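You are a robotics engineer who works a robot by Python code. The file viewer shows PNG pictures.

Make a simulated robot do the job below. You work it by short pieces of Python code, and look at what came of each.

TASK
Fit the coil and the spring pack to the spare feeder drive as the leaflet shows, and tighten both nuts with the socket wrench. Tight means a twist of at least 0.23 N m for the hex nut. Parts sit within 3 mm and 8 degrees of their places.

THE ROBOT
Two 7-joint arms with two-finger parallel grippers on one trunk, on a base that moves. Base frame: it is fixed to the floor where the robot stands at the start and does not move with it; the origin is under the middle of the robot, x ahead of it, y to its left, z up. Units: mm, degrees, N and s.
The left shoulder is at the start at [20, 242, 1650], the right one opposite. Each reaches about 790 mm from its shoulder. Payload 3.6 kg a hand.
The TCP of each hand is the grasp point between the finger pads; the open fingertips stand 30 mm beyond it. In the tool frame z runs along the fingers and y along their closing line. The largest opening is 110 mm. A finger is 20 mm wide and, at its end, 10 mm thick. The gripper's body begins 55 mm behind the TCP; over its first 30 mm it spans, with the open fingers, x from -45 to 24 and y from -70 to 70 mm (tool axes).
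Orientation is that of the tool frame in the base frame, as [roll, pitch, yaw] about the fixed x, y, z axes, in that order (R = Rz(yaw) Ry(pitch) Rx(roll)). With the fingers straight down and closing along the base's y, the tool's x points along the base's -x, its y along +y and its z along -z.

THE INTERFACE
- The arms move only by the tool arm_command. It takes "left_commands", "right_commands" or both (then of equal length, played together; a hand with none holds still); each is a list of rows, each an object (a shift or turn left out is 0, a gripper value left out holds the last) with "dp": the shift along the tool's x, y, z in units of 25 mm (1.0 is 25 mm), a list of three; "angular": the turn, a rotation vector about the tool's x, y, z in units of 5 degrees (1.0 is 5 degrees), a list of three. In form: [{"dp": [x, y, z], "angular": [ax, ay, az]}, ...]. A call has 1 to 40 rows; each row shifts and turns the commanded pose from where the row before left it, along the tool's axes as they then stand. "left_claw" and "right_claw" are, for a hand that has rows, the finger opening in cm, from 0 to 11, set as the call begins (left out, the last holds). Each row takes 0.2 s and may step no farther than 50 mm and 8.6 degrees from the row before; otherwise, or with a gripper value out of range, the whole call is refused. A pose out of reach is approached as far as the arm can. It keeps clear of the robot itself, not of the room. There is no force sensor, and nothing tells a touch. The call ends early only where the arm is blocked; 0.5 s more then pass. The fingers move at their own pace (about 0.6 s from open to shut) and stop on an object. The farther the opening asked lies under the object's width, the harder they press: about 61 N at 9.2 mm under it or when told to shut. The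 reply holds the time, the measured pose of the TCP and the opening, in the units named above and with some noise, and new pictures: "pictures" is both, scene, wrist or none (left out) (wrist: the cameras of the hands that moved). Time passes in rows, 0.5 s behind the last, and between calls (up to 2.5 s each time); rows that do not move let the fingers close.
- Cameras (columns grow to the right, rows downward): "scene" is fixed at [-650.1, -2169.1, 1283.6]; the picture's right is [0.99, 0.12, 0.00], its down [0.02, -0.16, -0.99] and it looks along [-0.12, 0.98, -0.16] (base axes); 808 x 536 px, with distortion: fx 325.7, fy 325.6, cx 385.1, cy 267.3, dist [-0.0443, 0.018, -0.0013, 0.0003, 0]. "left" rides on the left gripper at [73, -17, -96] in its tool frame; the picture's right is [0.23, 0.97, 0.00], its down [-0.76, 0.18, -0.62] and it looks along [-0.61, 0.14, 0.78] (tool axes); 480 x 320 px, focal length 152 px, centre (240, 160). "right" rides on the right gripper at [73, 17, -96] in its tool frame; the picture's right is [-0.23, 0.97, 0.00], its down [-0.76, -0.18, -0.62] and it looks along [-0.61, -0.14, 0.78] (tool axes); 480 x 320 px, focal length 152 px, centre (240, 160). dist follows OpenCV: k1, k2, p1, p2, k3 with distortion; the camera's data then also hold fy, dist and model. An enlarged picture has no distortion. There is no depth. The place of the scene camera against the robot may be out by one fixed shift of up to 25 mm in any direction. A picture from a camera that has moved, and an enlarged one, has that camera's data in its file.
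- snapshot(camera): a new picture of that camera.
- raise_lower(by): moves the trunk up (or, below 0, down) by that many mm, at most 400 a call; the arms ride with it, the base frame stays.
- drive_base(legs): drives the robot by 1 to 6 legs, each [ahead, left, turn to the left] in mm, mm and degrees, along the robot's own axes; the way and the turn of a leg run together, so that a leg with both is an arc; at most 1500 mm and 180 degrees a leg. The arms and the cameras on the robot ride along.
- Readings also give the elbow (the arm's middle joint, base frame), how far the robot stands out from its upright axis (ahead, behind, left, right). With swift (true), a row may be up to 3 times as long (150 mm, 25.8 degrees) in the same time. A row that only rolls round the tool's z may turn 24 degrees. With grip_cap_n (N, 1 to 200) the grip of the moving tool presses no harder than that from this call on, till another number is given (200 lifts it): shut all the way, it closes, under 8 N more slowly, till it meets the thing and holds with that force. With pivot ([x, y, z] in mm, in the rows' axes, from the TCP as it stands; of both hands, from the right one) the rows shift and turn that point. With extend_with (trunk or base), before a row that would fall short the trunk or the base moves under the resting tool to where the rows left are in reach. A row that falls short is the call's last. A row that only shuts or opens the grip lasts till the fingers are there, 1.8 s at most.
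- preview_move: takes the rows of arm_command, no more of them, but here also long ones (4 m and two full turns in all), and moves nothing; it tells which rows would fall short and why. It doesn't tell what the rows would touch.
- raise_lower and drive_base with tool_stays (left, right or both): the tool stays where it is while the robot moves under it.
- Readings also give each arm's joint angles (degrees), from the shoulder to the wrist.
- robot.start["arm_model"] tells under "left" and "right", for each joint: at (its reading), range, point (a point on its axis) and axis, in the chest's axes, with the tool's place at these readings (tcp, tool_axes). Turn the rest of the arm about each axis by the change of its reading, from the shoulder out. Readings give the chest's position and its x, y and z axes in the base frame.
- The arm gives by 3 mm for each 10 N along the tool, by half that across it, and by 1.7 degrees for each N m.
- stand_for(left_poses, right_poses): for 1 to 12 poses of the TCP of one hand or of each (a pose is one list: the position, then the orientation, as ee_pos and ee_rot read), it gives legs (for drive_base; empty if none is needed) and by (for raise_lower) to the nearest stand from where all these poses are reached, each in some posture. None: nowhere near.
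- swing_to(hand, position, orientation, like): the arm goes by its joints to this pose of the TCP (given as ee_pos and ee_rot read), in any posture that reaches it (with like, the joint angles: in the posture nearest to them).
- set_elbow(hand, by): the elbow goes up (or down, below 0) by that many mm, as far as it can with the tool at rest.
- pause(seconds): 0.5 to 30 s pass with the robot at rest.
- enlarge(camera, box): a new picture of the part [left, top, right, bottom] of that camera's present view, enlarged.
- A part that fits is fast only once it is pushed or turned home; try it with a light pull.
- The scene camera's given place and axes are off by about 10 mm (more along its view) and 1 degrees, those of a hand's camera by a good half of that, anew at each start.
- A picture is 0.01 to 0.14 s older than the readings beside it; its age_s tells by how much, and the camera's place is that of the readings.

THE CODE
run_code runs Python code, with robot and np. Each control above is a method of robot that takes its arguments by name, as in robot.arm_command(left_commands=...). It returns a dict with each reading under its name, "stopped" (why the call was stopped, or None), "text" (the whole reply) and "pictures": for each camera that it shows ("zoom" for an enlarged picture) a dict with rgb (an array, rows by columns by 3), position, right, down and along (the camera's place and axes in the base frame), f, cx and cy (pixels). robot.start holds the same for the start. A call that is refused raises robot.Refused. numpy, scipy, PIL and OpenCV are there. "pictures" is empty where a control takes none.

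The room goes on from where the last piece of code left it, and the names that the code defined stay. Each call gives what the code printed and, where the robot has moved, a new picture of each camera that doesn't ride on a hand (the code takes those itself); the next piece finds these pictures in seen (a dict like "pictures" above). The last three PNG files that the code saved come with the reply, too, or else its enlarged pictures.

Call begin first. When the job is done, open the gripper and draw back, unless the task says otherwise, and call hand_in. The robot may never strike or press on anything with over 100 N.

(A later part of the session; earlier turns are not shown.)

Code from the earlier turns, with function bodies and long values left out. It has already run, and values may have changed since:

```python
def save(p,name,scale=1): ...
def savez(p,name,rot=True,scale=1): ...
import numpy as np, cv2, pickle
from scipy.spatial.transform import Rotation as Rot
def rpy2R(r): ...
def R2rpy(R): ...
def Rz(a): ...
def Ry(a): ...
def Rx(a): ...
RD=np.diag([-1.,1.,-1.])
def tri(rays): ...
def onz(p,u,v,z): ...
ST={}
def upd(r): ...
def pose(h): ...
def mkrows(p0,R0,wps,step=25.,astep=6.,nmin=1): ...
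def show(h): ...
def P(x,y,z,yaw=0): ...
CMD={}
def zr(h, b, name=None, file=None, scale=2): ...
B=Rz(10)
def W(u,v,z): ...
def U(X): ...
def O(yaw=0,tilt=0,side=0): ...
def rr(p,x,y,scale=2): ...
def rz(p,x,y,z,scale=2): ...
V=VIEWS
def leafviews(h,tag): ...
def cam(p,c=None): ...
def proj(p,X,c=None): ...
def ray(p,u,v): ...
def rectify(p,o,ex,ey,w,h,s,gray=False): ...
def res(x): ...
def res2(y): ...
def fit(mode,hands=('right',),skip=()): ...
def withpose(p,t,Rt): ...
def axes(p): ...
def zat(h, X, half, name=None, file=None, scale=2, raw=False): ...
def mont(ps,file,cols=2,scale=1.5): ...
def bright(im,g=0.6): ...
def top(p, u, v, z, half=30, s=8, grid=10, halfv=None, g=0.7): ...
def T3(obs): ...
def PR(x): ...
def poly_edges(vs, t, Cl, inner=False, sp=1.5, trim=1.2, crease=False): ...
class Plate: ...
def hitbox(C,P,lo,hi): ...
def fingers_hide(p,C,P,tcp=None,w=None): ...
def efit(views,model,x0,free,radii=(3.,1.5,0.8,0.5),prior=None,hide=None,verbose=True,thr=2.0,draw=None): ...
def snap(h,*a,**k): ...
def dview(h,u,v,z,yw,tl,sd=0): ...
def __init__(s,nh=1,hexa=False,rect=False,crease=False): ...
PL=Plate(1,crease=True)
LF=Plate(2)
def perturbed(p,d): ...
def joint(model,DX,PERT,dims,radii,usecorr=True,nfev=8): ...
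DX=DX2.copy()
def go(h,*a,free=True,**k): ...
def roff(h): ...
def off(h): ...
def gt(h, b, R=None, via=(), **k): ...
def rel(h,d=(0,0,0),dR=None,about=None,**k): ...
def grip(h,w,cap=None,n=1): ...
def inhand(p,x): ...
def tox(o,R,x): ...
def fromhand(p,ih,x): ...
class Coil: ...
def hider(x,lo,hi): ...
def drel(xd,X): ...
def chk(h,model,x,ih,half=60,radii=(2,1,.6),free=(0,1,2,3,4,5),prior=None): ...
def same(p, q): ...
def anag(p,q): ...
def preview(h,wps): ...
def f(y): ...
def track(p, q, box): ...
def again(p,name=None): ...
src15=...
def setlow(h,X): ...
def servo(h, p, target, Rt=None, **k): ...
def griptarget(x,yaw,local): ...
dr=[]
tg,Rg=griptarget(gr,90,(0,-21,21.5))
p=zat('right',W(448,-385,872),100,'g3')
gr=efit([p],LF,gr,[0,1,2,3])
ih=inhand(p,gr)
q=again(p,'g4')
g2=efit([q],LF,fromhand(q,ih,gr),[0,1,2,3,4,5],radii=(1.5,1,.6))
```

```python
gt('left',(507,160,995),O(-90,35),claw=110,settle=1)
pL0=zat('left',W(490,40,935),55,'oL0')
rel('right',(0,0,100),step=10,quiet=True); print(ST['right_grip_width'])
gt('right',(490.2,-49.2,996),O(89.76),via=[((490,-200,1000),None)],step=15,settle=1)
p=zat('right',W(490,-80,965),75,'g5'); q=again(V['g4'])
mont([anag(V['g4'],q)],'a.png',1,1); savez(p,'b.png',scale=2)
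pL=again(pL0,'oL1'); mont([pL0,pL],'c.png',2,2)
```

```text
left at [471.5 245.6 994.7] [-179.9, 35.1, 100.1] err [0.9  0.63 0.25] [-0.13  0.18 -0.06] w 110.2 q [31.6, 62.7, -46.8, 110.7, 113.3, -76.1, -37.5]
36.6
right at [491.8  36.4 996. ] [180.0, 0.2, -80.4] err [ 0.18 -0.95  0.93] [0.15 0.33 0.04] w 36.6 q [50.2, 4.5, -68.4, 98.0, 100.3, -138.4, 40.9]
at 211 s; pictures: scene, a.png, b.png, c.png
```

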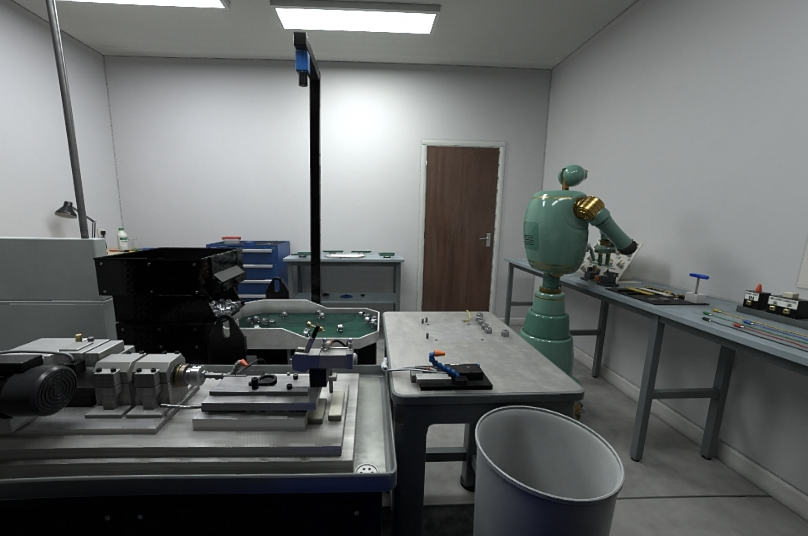

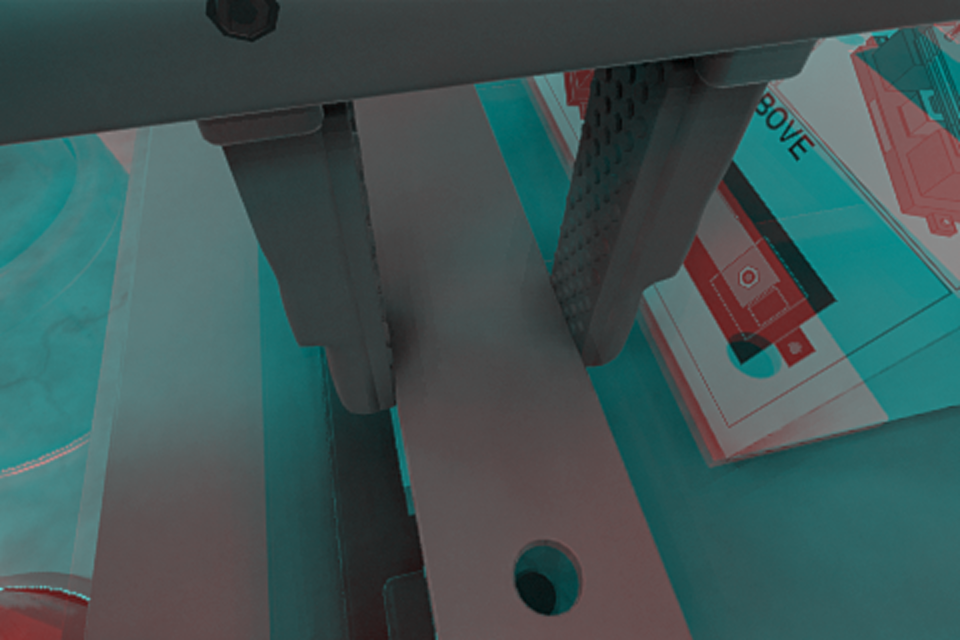

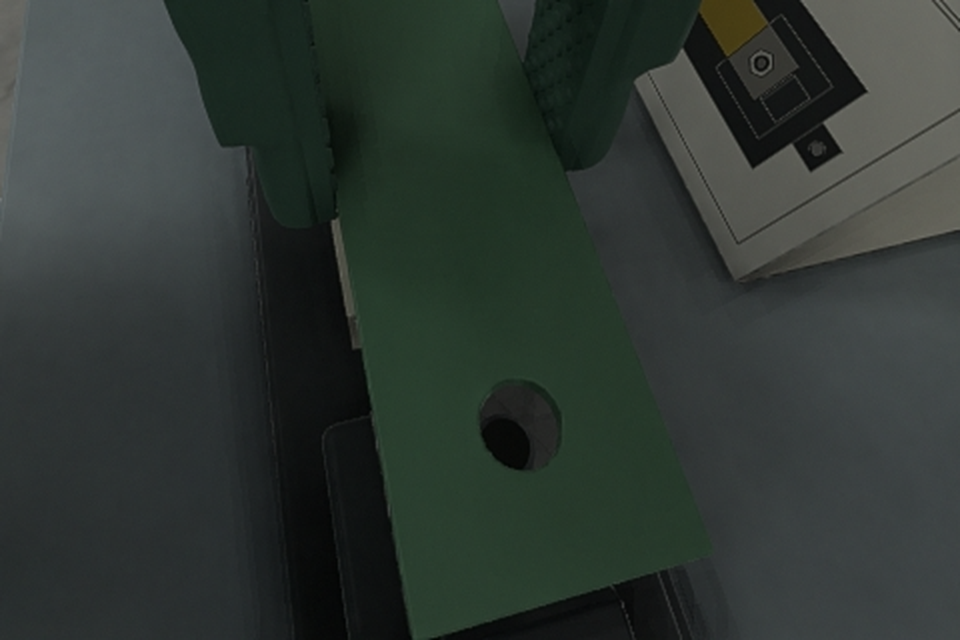

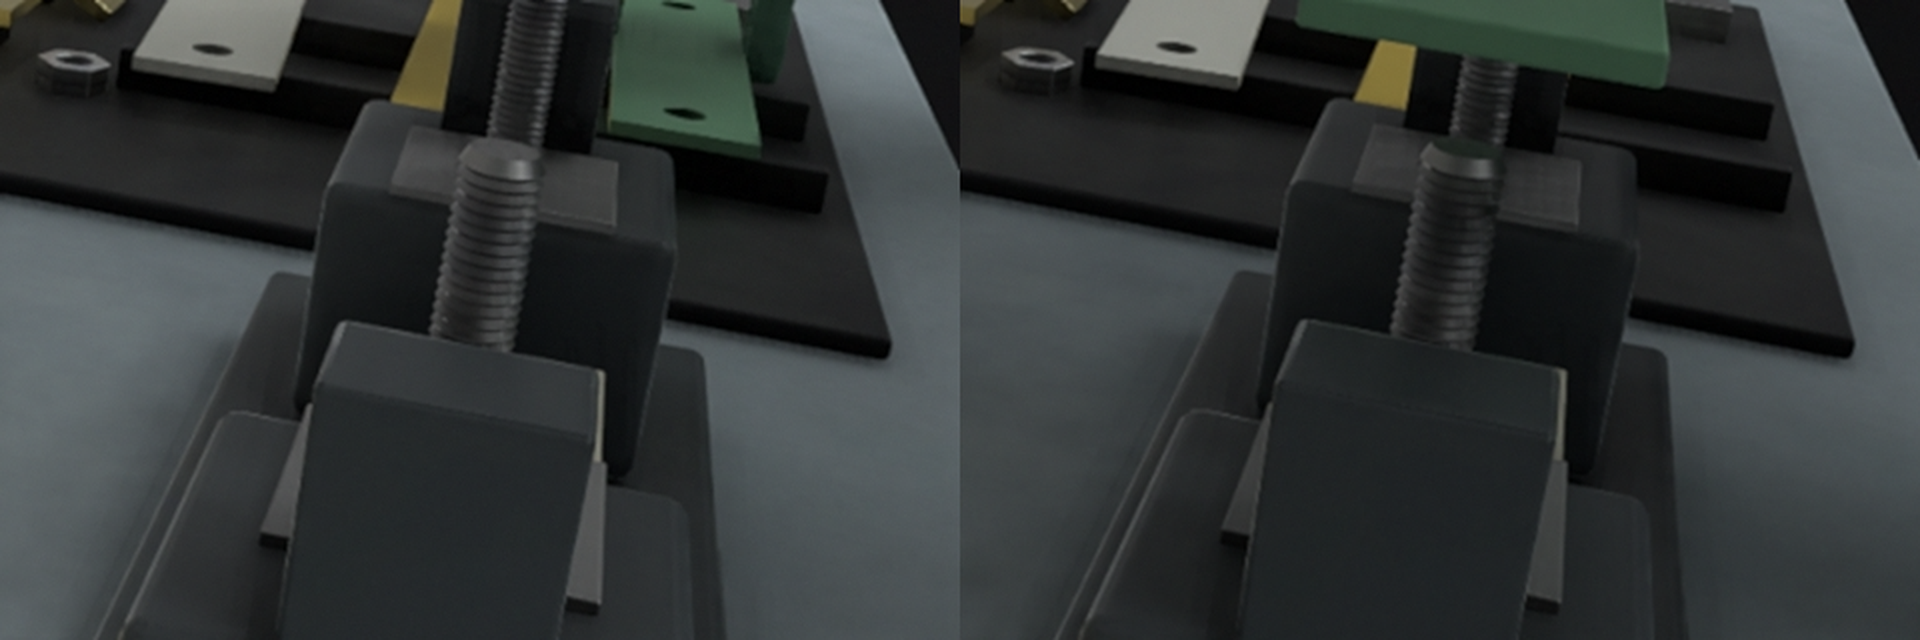

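```python
rel('right',(0,0,-13.3),step=5,settle=1)
SR=PR(DX)[0]+PR(DX)[1]@np.array([0,-68,43.1]); SL=PR(DX)[0]+PR(DX)[1]@np.array([0,68,43.1]); print(U(SR),U(SL))
pr=zat('right',SR+[0,0,5],16,'g6'); prw=zat('right',W(490,-70,960),90,'g6w')
pL=zat('left',SL,36,'oL2')
dr=[]
g2=efit([prw,pr],LF,fromhand(pr,ih,gr),[0,1,2,3,4,5],radii=(1.5,1,.6),draw=dr,prior={4:.3,5:.3}); print(inhand(pr,g2)[0])
xdL=efit([pL0],Drive(coil=True),DX,[0,1,2,3],radii=(2.5,1.5,.8),thr=1.2,draw=dr,prior={1:1,3:.15})
mont([dr[0],dr[1],dr[2],cv2.resize(np.ascontiguousarray(np.rot90(bright(pL['rgb'],.7),2)),None,fx=2,fy=2)],'a.png',2,1)
```

```text
right at [491.3  37.5 981.8] [180.0, 0.1, -80.4] err [-0.32  0.15  0.03] [0.05 0.31 0.04] w 36.6 q [48.1, 4.2, -68.1, 96.7, 96.6, -136.6, 38.0]
[489.9  -96.55 954.2 ] [490.46  39.45 954.2 ]
[490.08 -27.85 959.83  -0.45   0.02  -0.  ] n [61, 29] med 0.06
[-20.7    0.25  22.64]
[490.1  -30.46 911.71  -0.33   0.     0.  ] n [335] med 0.12
at 212 s; pictures: scene, a.png
```

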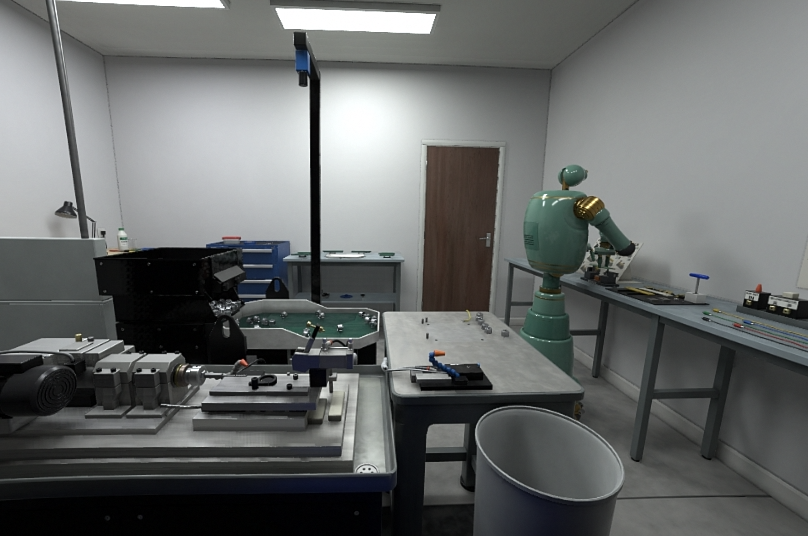

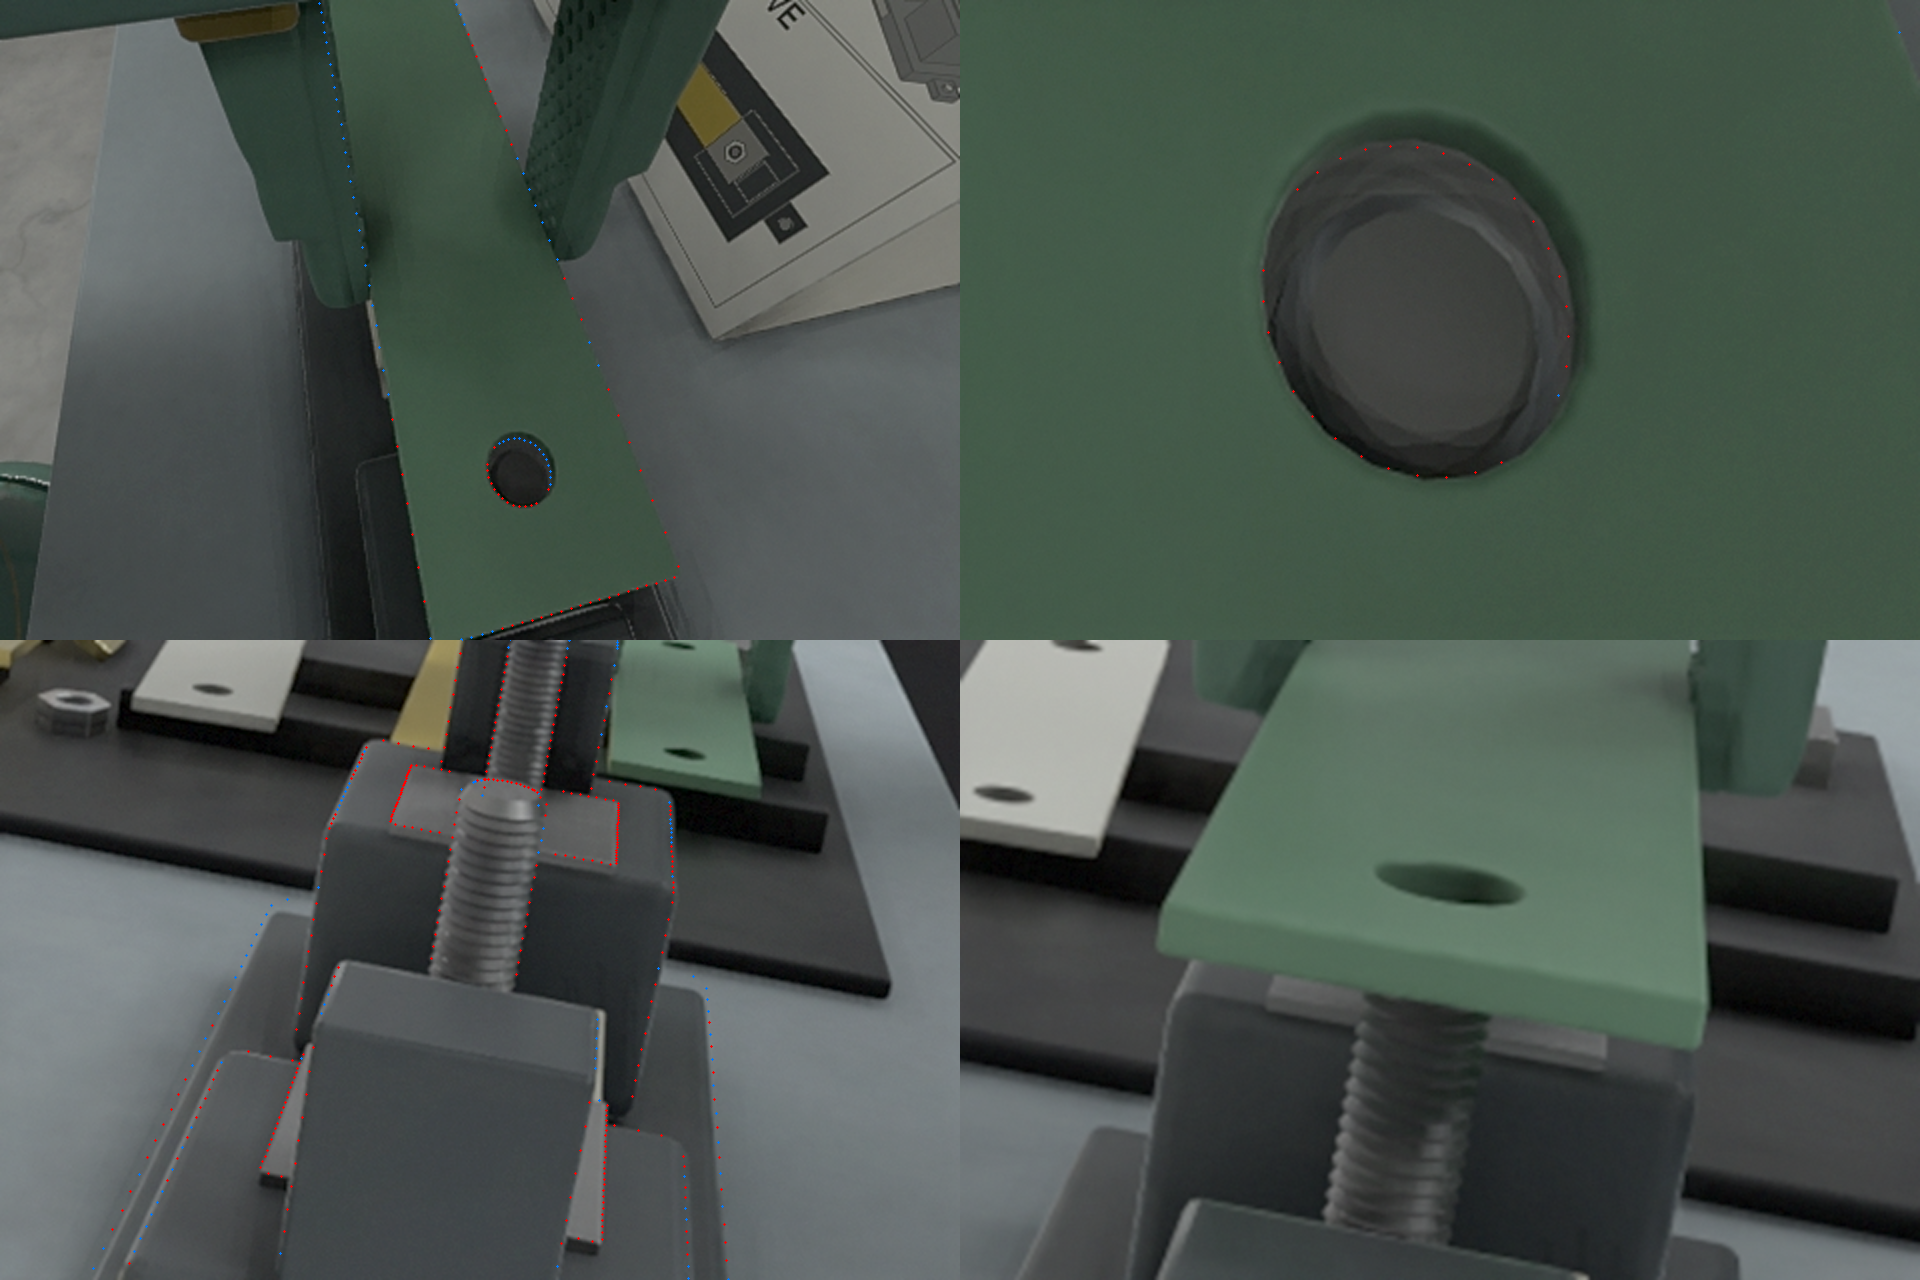

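```python
src16=r'''
class Disc:
    def __init__(s,a0=0,a1=360): s.a=np.radians(np.arange(a0,a1,6.))
    def select(s,x,C): return None
    def pts(s,x,sel):
        o,R=PR(x); a=s.a; return o+np.c_[np.cos(a)*x[6],np.sin(a)*x[6],0*a]@R.T, np.c_[-np.sin(a),np.cos(a),0*a]@R.T
DISC=Disc()
def holes(x):
    o,R=PR(x); return [U(o+R@np.array([0,g*68,0])) for g in(1,-1)]
def studs(x):
    o,R=PR(x); return [U(o+R@np.array([0,g*68,43.1])) for g in(1,-1)]
def big(p,g=.7): return cv2.resize(np.ascontiguousarray(np.rot90(bright(p['rgb'],g),2)),None,fx=2,fy=2,interpolation=cv2.INTER_CUBIC)
def mark(im,p,P,col=(255,0,0),r=1):
    H,Wd=p['rgb'].shape[:2]
    for a,b in np.atleast_2d(proj(p,P)):
        if abs(a)<3000 and abs(b)<3000: cv2.circle(im,(int(round((Wd-a)*2-.5)),int(round((H-b)*2-.5))),r,col,-1)
    return im
def circ(b,r,n=48):
    a=np.linspace(0,2*np.pi,n,endpoint=False); return W(*b)+np.c_[np.cos(a)*r,np.sin(a)*r,0*a]
'''
open('h16.py','w').write(src16); exec(src16)
dr=[]
st=efit([pr],DISC,[*U(SR),0,0,0,4.0],[0,1,6],radii=(1,.5,.3),thr=.5,draw=dr)
print(U(rz(pr,463.5,319,954.2)),'holes',holes(g2))
xs_=efit([pL],Drive(('stud',),sides=(1,)),xdL,[0],radii=(1,.6),hide=hider(g2,[-20,-88,-5],[20,88,1]),draw=dr)
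gL=g2.copy(); gL[1]+=xdL[1]-DX[1]
gL=efit([pL],Plate(2),gL,[0,2,3],radii=(1.5,1,.6),draw=dr,prior={3:.2})
print(studs(xs_),holes(gL))
mont(dr,'a.png',2,1)
```

```text
[489.8  -96.29 954.2    0.     0.     0.     4.24] n [49] med 0.06
[490.29 -95.75 954.2 ] holes [array([490.62,  40.15, 959.85]), array([489.55, -95.85, 959.81])]
[490.46 -30.46 911.71  -0.33   0.     0.  ] n [18] med 0.03
[490.32 -29.76 959.83  -0.41   0.02  -0.  ] n [74] med 0.07
[array([490.86,  37.54, 954.81]), array([490.07, -98.46, 954.81])] [array([490.8 ,  38.24, 959.85]), array([489.83, -97.76, 959.81])]
at 212 s; pictures: a.png
```

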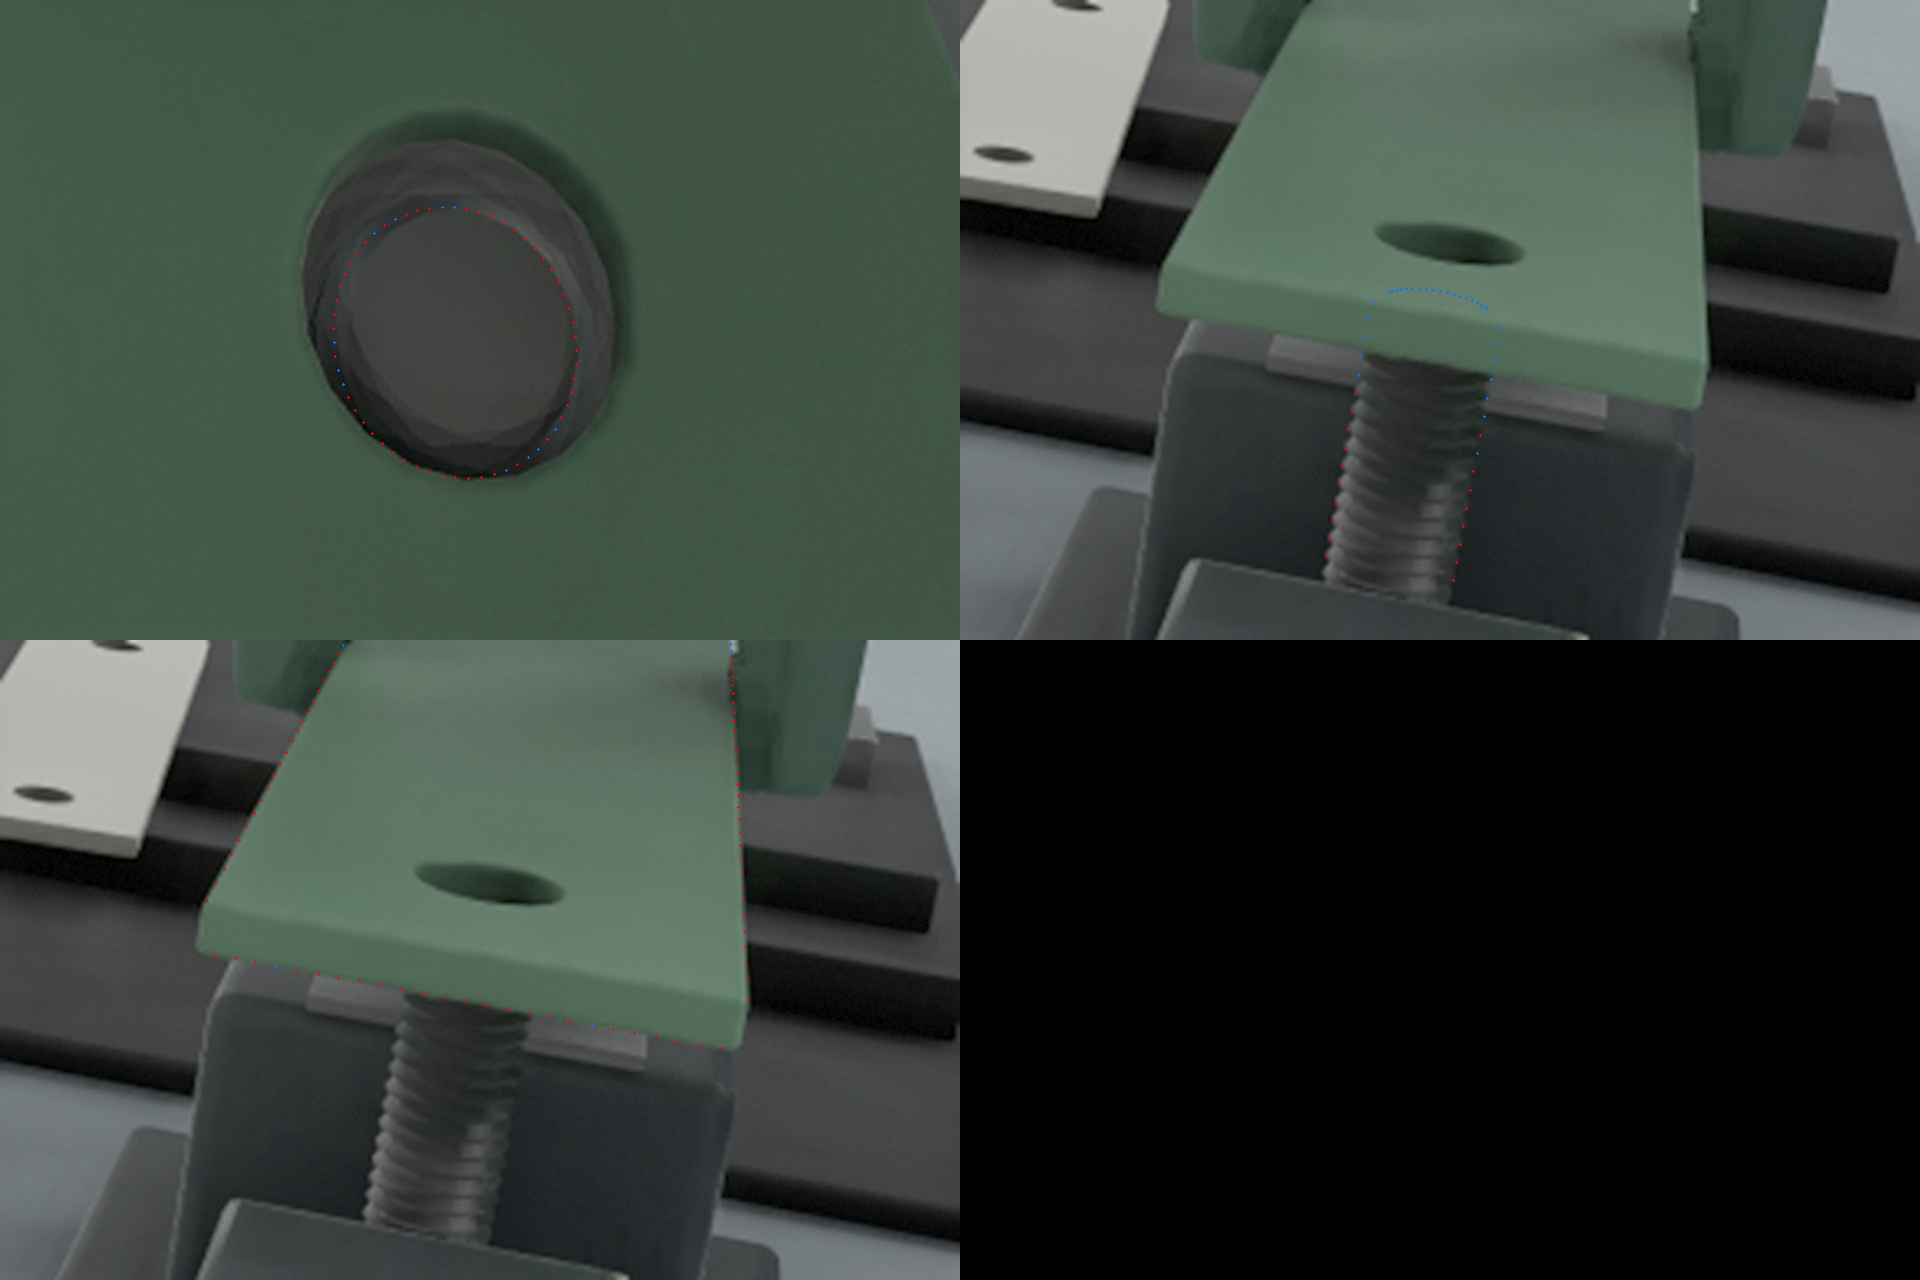

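```python
rel('right',(0.38,0.1,-1),dR=Rz(0.27),about=PR(g2)[0],quiet=True,free=False)
def down(h,steps,pobs=None,box=None,mmpp=None,lim=1.3):
    tot=0; z0=pose(h)[0][2]; ims=[]
    for s_ in steps:
        last=pose(h)[0]
        rel(h,(0,0,-s_),step=2,quiet=True,free=False); tot+=s_
        t=pose(h)[0]; msg='cmd %.1f read z %.1f (lag %.1f) moved %.2f rot %s'%(tot,t[2],t[2]-CMD[h][0][2]-off(h)[2],np.linalg.norm(t-last),ST[h+'_ee_rot'])
        dn=None
        if pobs is not None:
            q=again(pobs); s2=track(pobs,q,box); dn=np.hypot(*s2[:2])*np.sign(s2[1])*mmpp; msg+=' seen %.1f (%.2f)'%(dn,s2[2]); ims.append(q)
        print(msg)
        if (dn is not None and dn<tot-lim) or np.linalg.norm(t-last)<0.25: print('not following'); break
    return ims
pL=zat('left',SL,36,'oL2')
ims=down('right',[2,1.5,1.5,2],pL,(180,200,380,320),235/pL['f']/2/0.95)
mont([big(ims[-1]),big(again(pr))],'a.png',2,1)
```

```text
cmd 2.0 read z 978.2 (lag -1.4) moved 3.33 rot [179.9, 0.2, -80.1] seen 2.2 (0.97)
cmd 3.5 read z 976.4 (lag -1.7) moved 2.22 rot [180.0, 0.1, -80.2] seen 3.5 (0.94)
cmd 5.0 read z 976.3 (lag -0.3) moved 0.52 rot [180.0, 0.1, -80.2] seen 3.9 (0.93)
cmd 7.0 read z 974.6 (lag 0.0) moved 2.36 rot [179.9, 0.1, -80.2] seen 6.6 (0.94)
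at 215 s; pictures: scene, a.png
```

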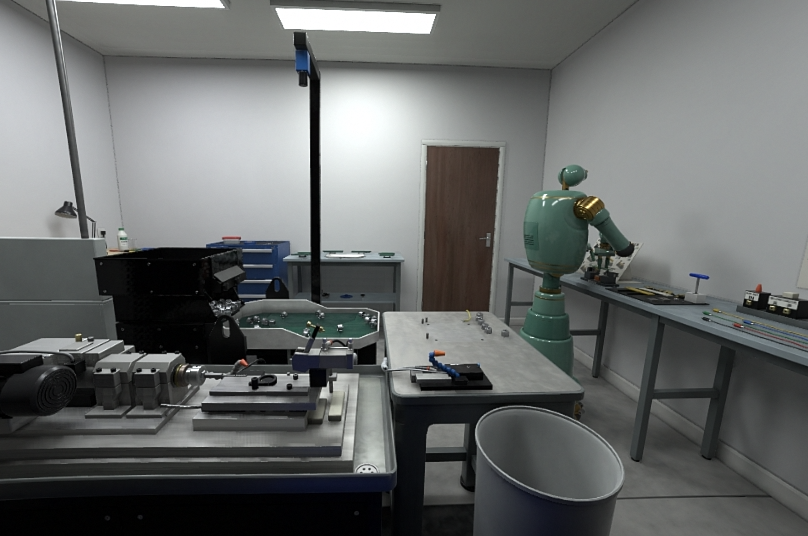

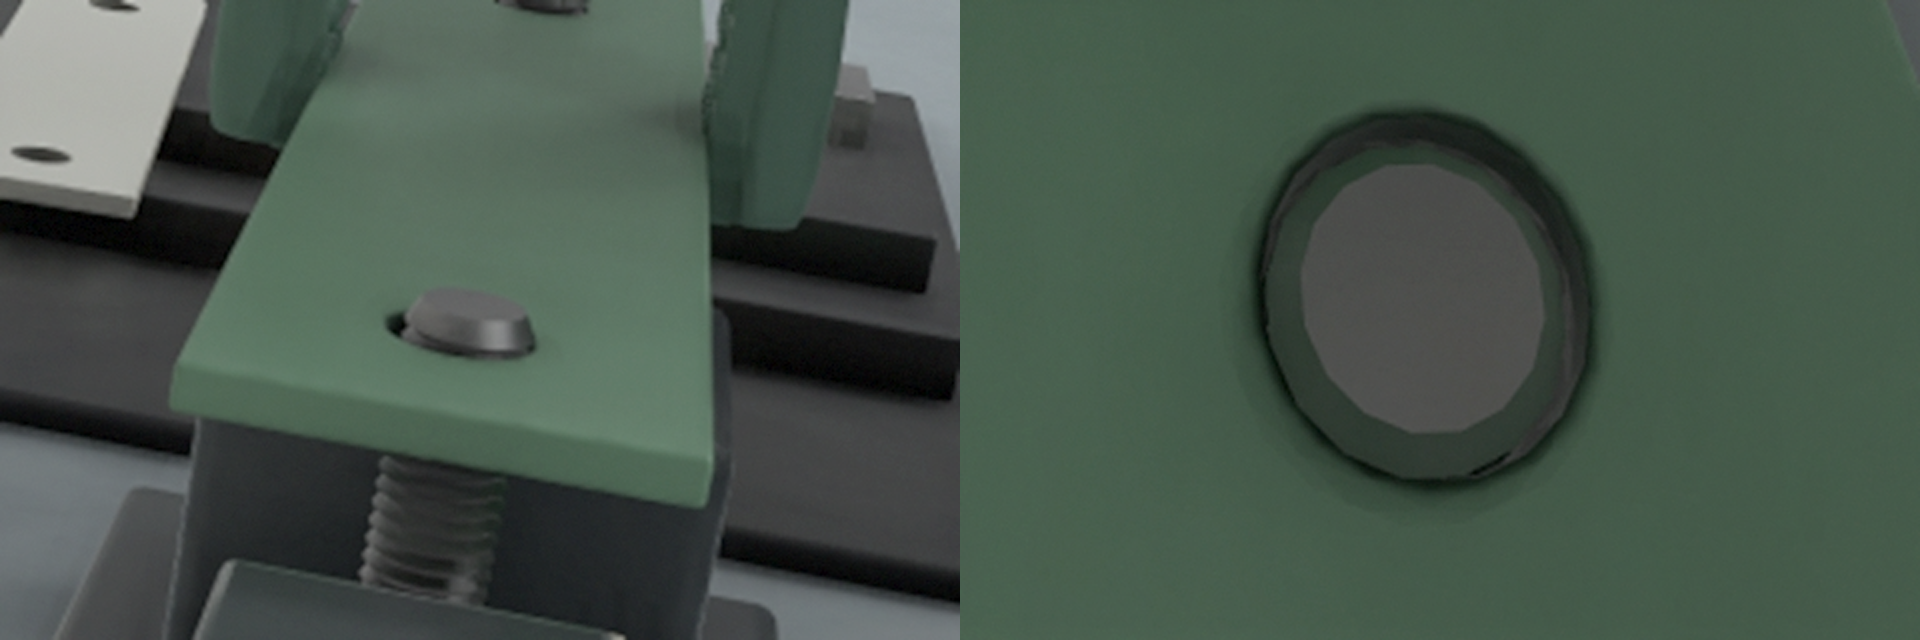

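```python
rel('right',(-0.3,0,-4),step=2,quiet=True,free=False)
down('right',[4,4,4,10,9])
down('right',[1.5,1.5,1.5,1.5])
q=again(V['g4']); mont([anag(V['g4'],q),big(zat('left',W(490,40,925),60))],'a.png',2,1)
```

```text
cmd 4.0 read z 966.9 (lag 0.3) moved 3.79 rot [180.0, 0.1, -80.2]
cmd 8.0 read z 962.5 (lag -0.1) moved 4.84 rot [180.0, 0.1, -80.2]
cmd 12.0 read z 958.0 (lag -0.6) moved 4.89 rot [179.9, 0.1, -80.2]
cmd 22.0 read z 948.8 (lag 0.2) moved 9.36 rot [179.9, 0.1, -80.2]
cmd 31.0 read z 939.3 (lag -0.3) moved 9.54 rot [180.0, 0.2, -80.2]
cmd 1.5 read z 938.4 (lag 0.3) moved 1.12 rot [180.0, 0.0, -80.2]
cmd 3.0 read z 938.4 (lag 1.8) moved 0.00 rot [-179.9, 0.0, -80.2]
not following
at 221 s; pictures: scene, a.png
```

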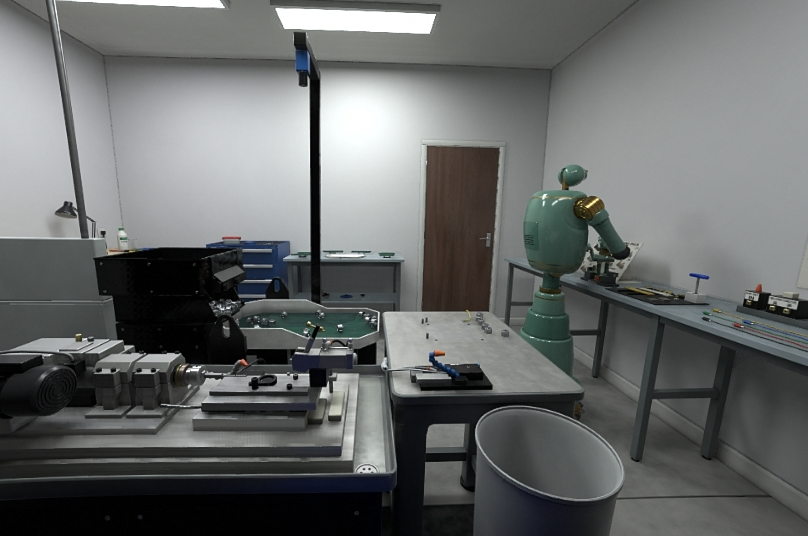

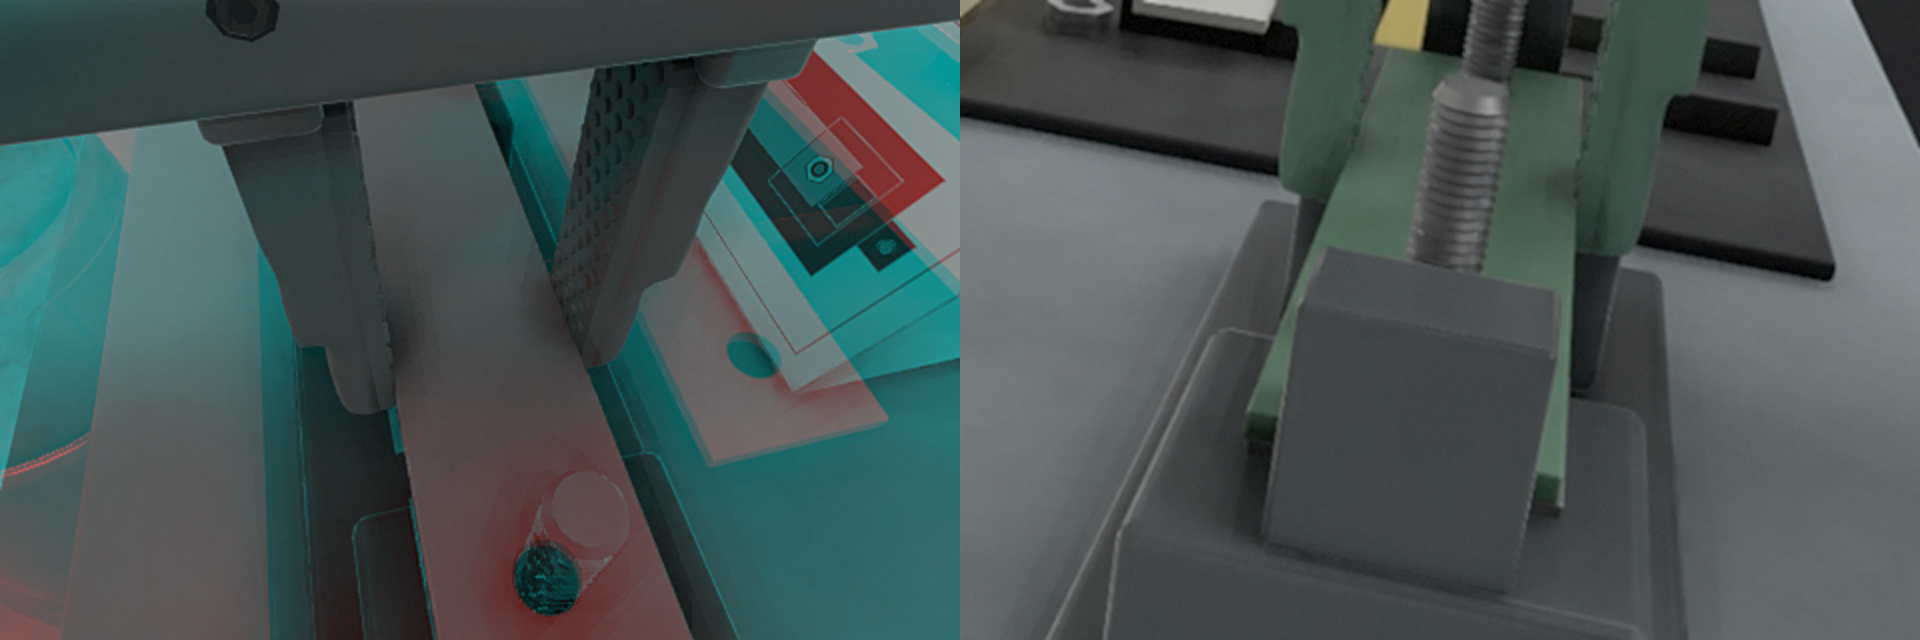

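```python
rel('right',(0,0,1.5),quiet=True,free=False)
grip('right',48)
rel('right',(0,0,70),step=20,quiet=True)
savez(zat('right',W(490,-40,915),150,'after_green'),'a.png',scale=2)
gt('right',(647,-243.5,920),O(89.76),via=[((560,-220,1005),None),((647,-243.5,980),None)],settle=1)
p=zat('right',W(647,-243.5,872),45,'s1a'); dr=[]
SP=np.array([647,-243.5,873,-0.24,0,0,38,38,4,10.8,0])
b=efit([p],PL,SP,[0,1,2,3],draw=dr); print(inhand(p,b)[0])
b_=efit([p],Plate(1),b,[8],radii=(1,.6),draw=dr)
mont(dr,'b.png',2,1)
```

```text
right w 48.0 pos [489.76 -47.67 936.4 ] t 222.2
right at [ 679.2 -126.   916.8] [-180.0, -0.2, -80.1] err [-0.56  0.82 -2.37] [-0.25  0.26  0.34] w 48.0 q [45.5, 15.4, -44.6, 69.7, 76.4, -115.7, -18.4]
[ 645.77 -244.23  873.12   -0.26    0.      0.  ] n [136] med 0.02
[ 1.44  1.26 45.51]
[ 645.77 -244.23  873.12   -0.26    0.      0.     38.     38.      4.37] n [124] med 0.02
at 227 s; pictures: scene, a.png, b.png
```

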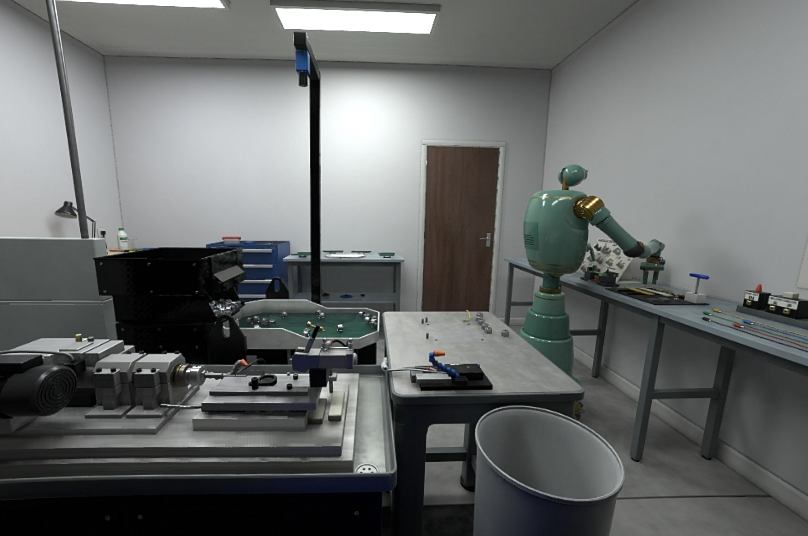

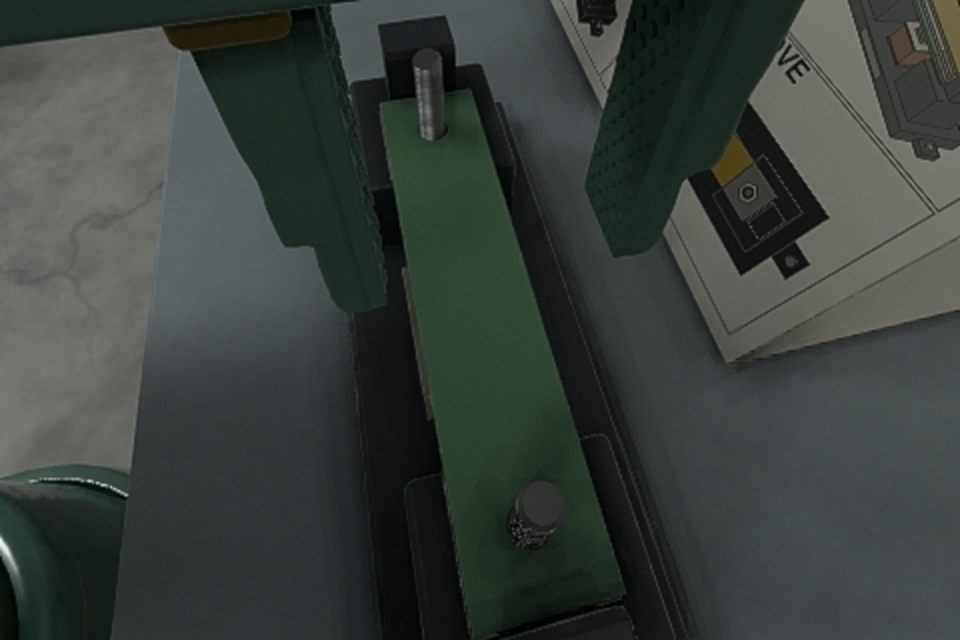

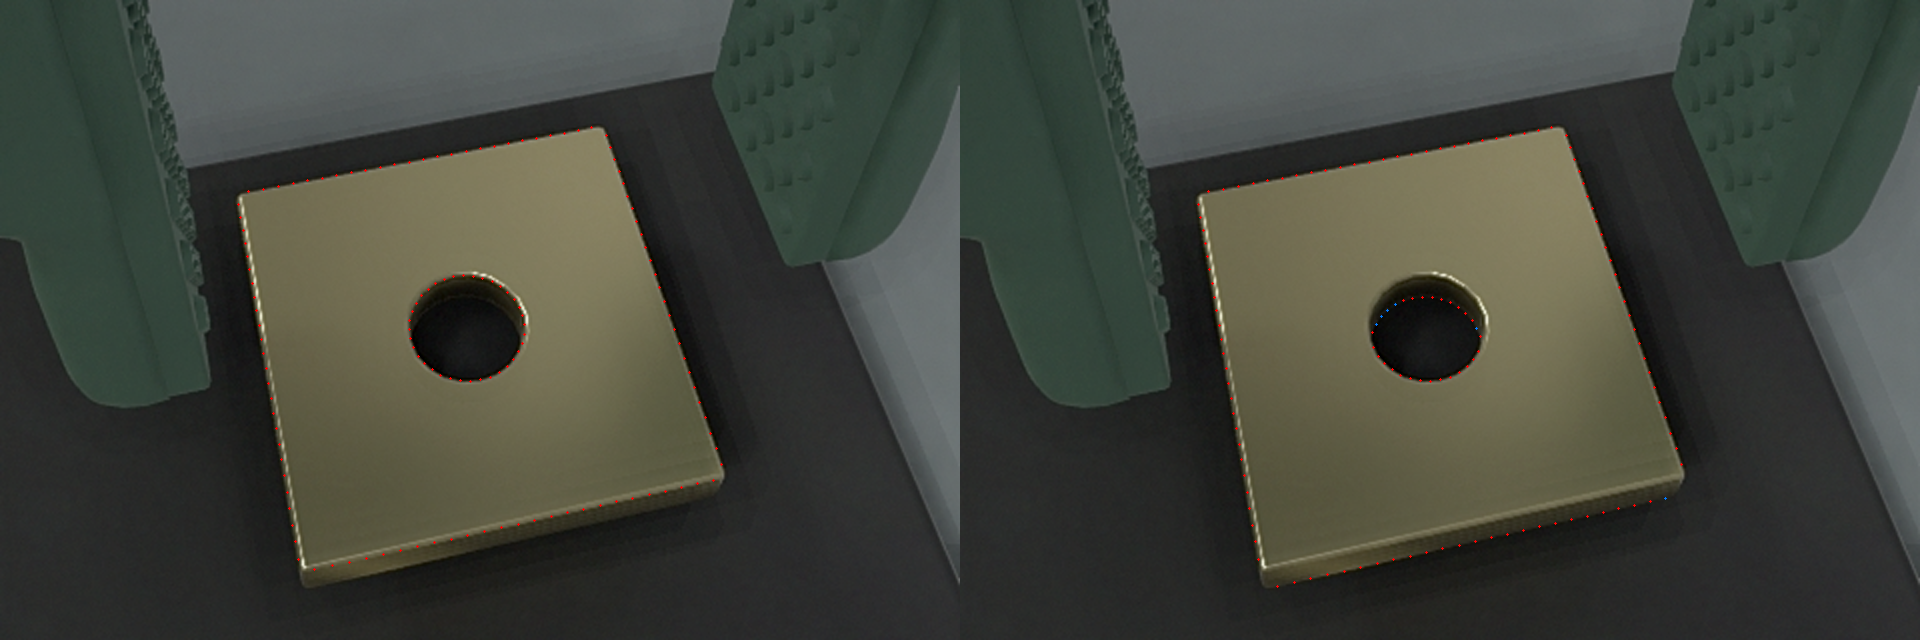

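```python
src17=r'''
PS=Plate(1)
def look(x,model,half,free=(0,1,2,3),radii=(2,1.2,.7,.5),off_=(0,0,0),name=None,prior=None):
    o,R=PR(x); p=zat('right',o+R@np.array(off_,float),half,name); d=[]
    x=efit([p],model,x,free,radii=radii,draw=d,prior=prior); return p,x,d[0]
def approach(p,x,model,yaw,local,half,above=(12,0),free=(0,1,2,3),off_=(0,0,0),claw=None):
    ims=[]
    for a in above:
        tg,Rg=griptarget(x,yaw,local); n=PR(x)[1][:,2]
        servo('right',p,tg+n*a,Rg,step=10 if a else 5,settle=1,quiet=True,claw=claw)
        p,x,im=look(x,model,half,free,off_=off_); ims.append(im); ih=inhand(p,x)
        print('  inhand',ih[0],'rot err',np.degrees(Rot.from_matrix(griptarget(x,yaw,local)[1]@p['tcp'][1].T).as_rotvec()),ST['right_joint angles'])
    return p,x,ims
def closelift(x,model,half,w=29,off_=(0,0,0),free=(0,1,2,3),lift=(0,0,4)):
    grip('right',w,n=2)
    p,x,im=look(x,model,half,free,off_=off_); ih=inhand(p,x); print('  inhand',ih[0])
    rel('right',lift,step=2,settle=1,quiet=True)
    q=again(p); print('  w',ST['right_grip_width'])
    return p,x,ih,anag(p,q)
'''
open('h17.py','w').write(src17); exec(src17)
b[8]=4.2
p,b,ims=approach(p,b,PS,90,(0,0,23),42)
ih=inhand(p,b)
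if abs(ih[0][1])<1.5 and abs(ih[0][2]-23)<1.2:
    ph,b,ih,an=closelift(b,PS,42); ims.append(an)
mont(ims,'a.png',2,0.8)
```

```text
[ 645.97 -244.41  873.15   -0.25    0.      0.  ] n [130] med 0.02
  inhand [-0.27  0.14 35.42] rot err [-0.05 -0.11  0.27] [44.9, 15.4, -44.7, 68.6, 75.0, -113.4, -19.9]
[ 645.96 -244.33  872.6    -0.25    0.      0.  ] n [129] med 0.03
  inhand [-0.03 -0.01 23.18] rot err [-0.02 -0.13  0.28] [44.5, 14.9, -45.1, 66.5, 73.2, -110.6, -22.0]
right w 37.4 pos [ 645.89 -244.88  895.7 ] t 229.9
[ 645.53 -244.89  872.97   -0.35    0.      0.  ] n [86] med 0.02
  inhand [ 0.29  0.16 22.83]
  w 37.4
at 231 s; pictures: scene, a.png
```

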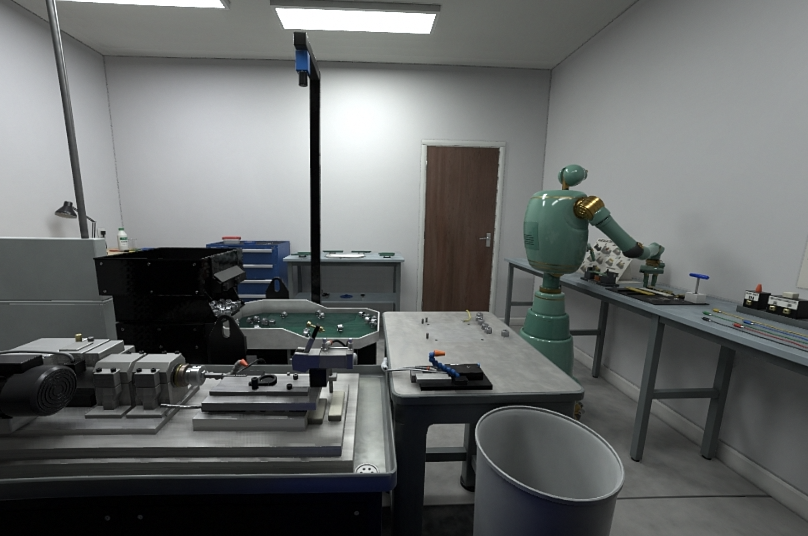

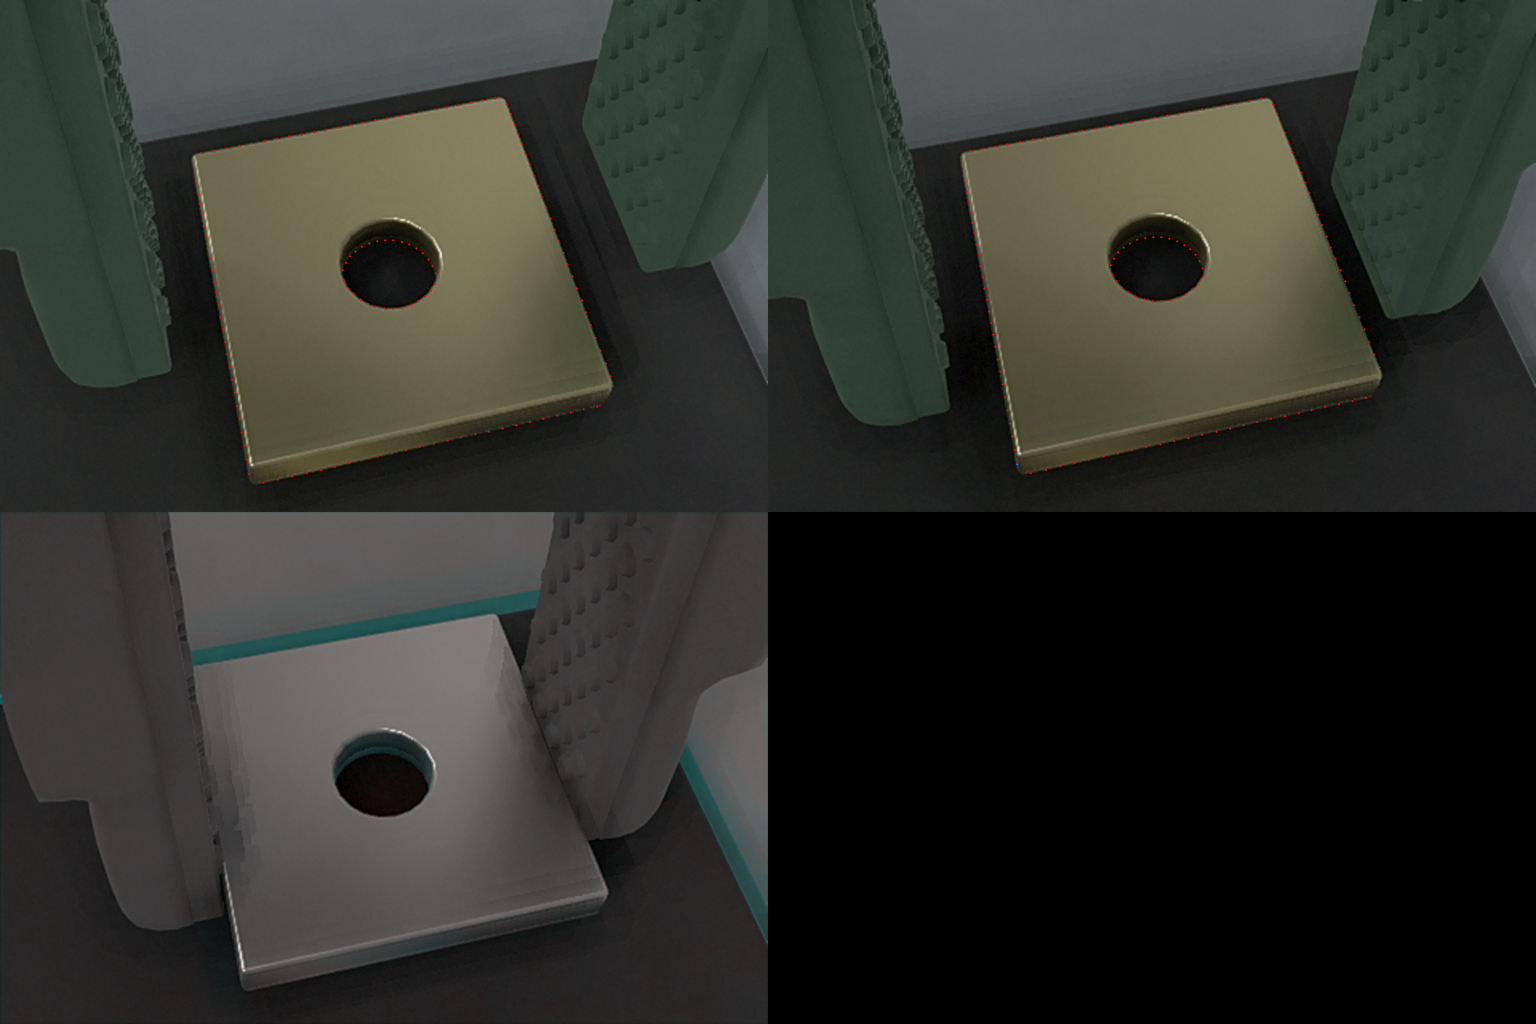

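```python
src18=r'''
def tcp_for(ih,o,R):
    Rt=R@ih[1].T; return o-Rt@ih[0],Rt
def over(ih,x,S,gap,yaw=-0.24):
    t,Rt=tcp_for(ih,S+np.array([0,0,gap+x[8]]),B@Rz(yaw)); return U(t),Rt
def inspect(ih,x,S,side,model,ph=None,stack=0):
    pr=zat('right',S+[0,0,6],15,'pr'); xr=fromhand(pr,ih,x); h=U(PR(xr)[0])
    pL=zat('left',S+[0,0,-3],38,'pL'); d=[]
    xl=xr.copy(); xl[1]+=xdL[1]-DX[1]
    xl=efit([pL],model,xl,[0,2],radii=(2,1.2,.7),draw=d,verbose=False,hide=lambda p,C,P: fingers_hide(pr,C,P))
    hd=hider(xl,[-20,-20,-x[8]-1],[20,20,1])
    hs=hider(xdL,[-7,61,0],[7,75,45])
    xs=efit([pL],Drive(('stud','stop'),sides=(side,),stack=stack),xdL,[0,2],radii=(1.5,1,.6),thr=1.2,hide=lambda p,C,P: hd(p,C,P)|fingers_hide(pr,C,P),verbose=False,prior={2:1})
    sL=studs(xs)[0 if side>0 else 1]
    ob=LASTOBS[0]; mark(d[0],pL,Drive(('stud','stop'),sides=(side,),stack=stack).pts(xs,ob[1])[0][ob[2]],(0,255,0))
    gap=xl[2]-x[8]-sL[2]
    print('left cam: du(stud-hole) %.2f gap %.2f'%(sL[0]-xl[0],gap),' right cam hole',h,'nominal stud',U(S))
    im=big(pr,.55); zs=h[2]-x[8]-gap
    mark(im,pr,circ([h[0],h[1],zs],3.85),(255,0,0)); mark(im,pr,circ([h[0],h[1],zs-1.2],5),(255,160,0)); mark(im,pr,circ(h,x[9]/2),(0,255,255))
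    ims=[im,d[0]]
    if ph is not None: ims.append(anag(ph,again(ph)))
    mont(ims,'a.png',2,1); return pr,pL,h,zs
'''
open('h18.py','w').write(src18); exec(src18)
rel('right',(0,0,100),step=12,quiet=True); print(ST['right_grip_width'])
t,Rt=over(ih,b,SL,18)
gt('right',t,Rt,via=[((540,-170,1003),None)],step=18)
t,Rt=over(ih,b,SL,2.8)
gt('right',t,Rt,step=5,settle=1)
pr,pL,h,zs=inspect(ih,b,SL,1,PS,ph)
```

```text
37.4
right at [ 477.4  124.4 1000.2] [179.8, 0.1, -80.4] err [ 1.08 -0.41  1.29] [-0.02  0.36  0.12] w 37.4 q [51.1, -11.9, -68.2, 80.0, 92.4, -135.2, 37.0]
right at [476.4 123.9 984.8] [179.8, 0.0, -80.4] err [ 0.15 -0.91  1.16] [-0.12  0.34  0.12] w 37.4 q [49.6, -11.9, -68.4, 78.5, 88.6, -132.2, 33.6]
left cam: du(stud-hole) -0.73 gap -4.78  right cam hole [490.54  39.36 961.26] nominal stud [490.46  39.45 954.2 ]
at 239 s; pictures: scene, a.png
```

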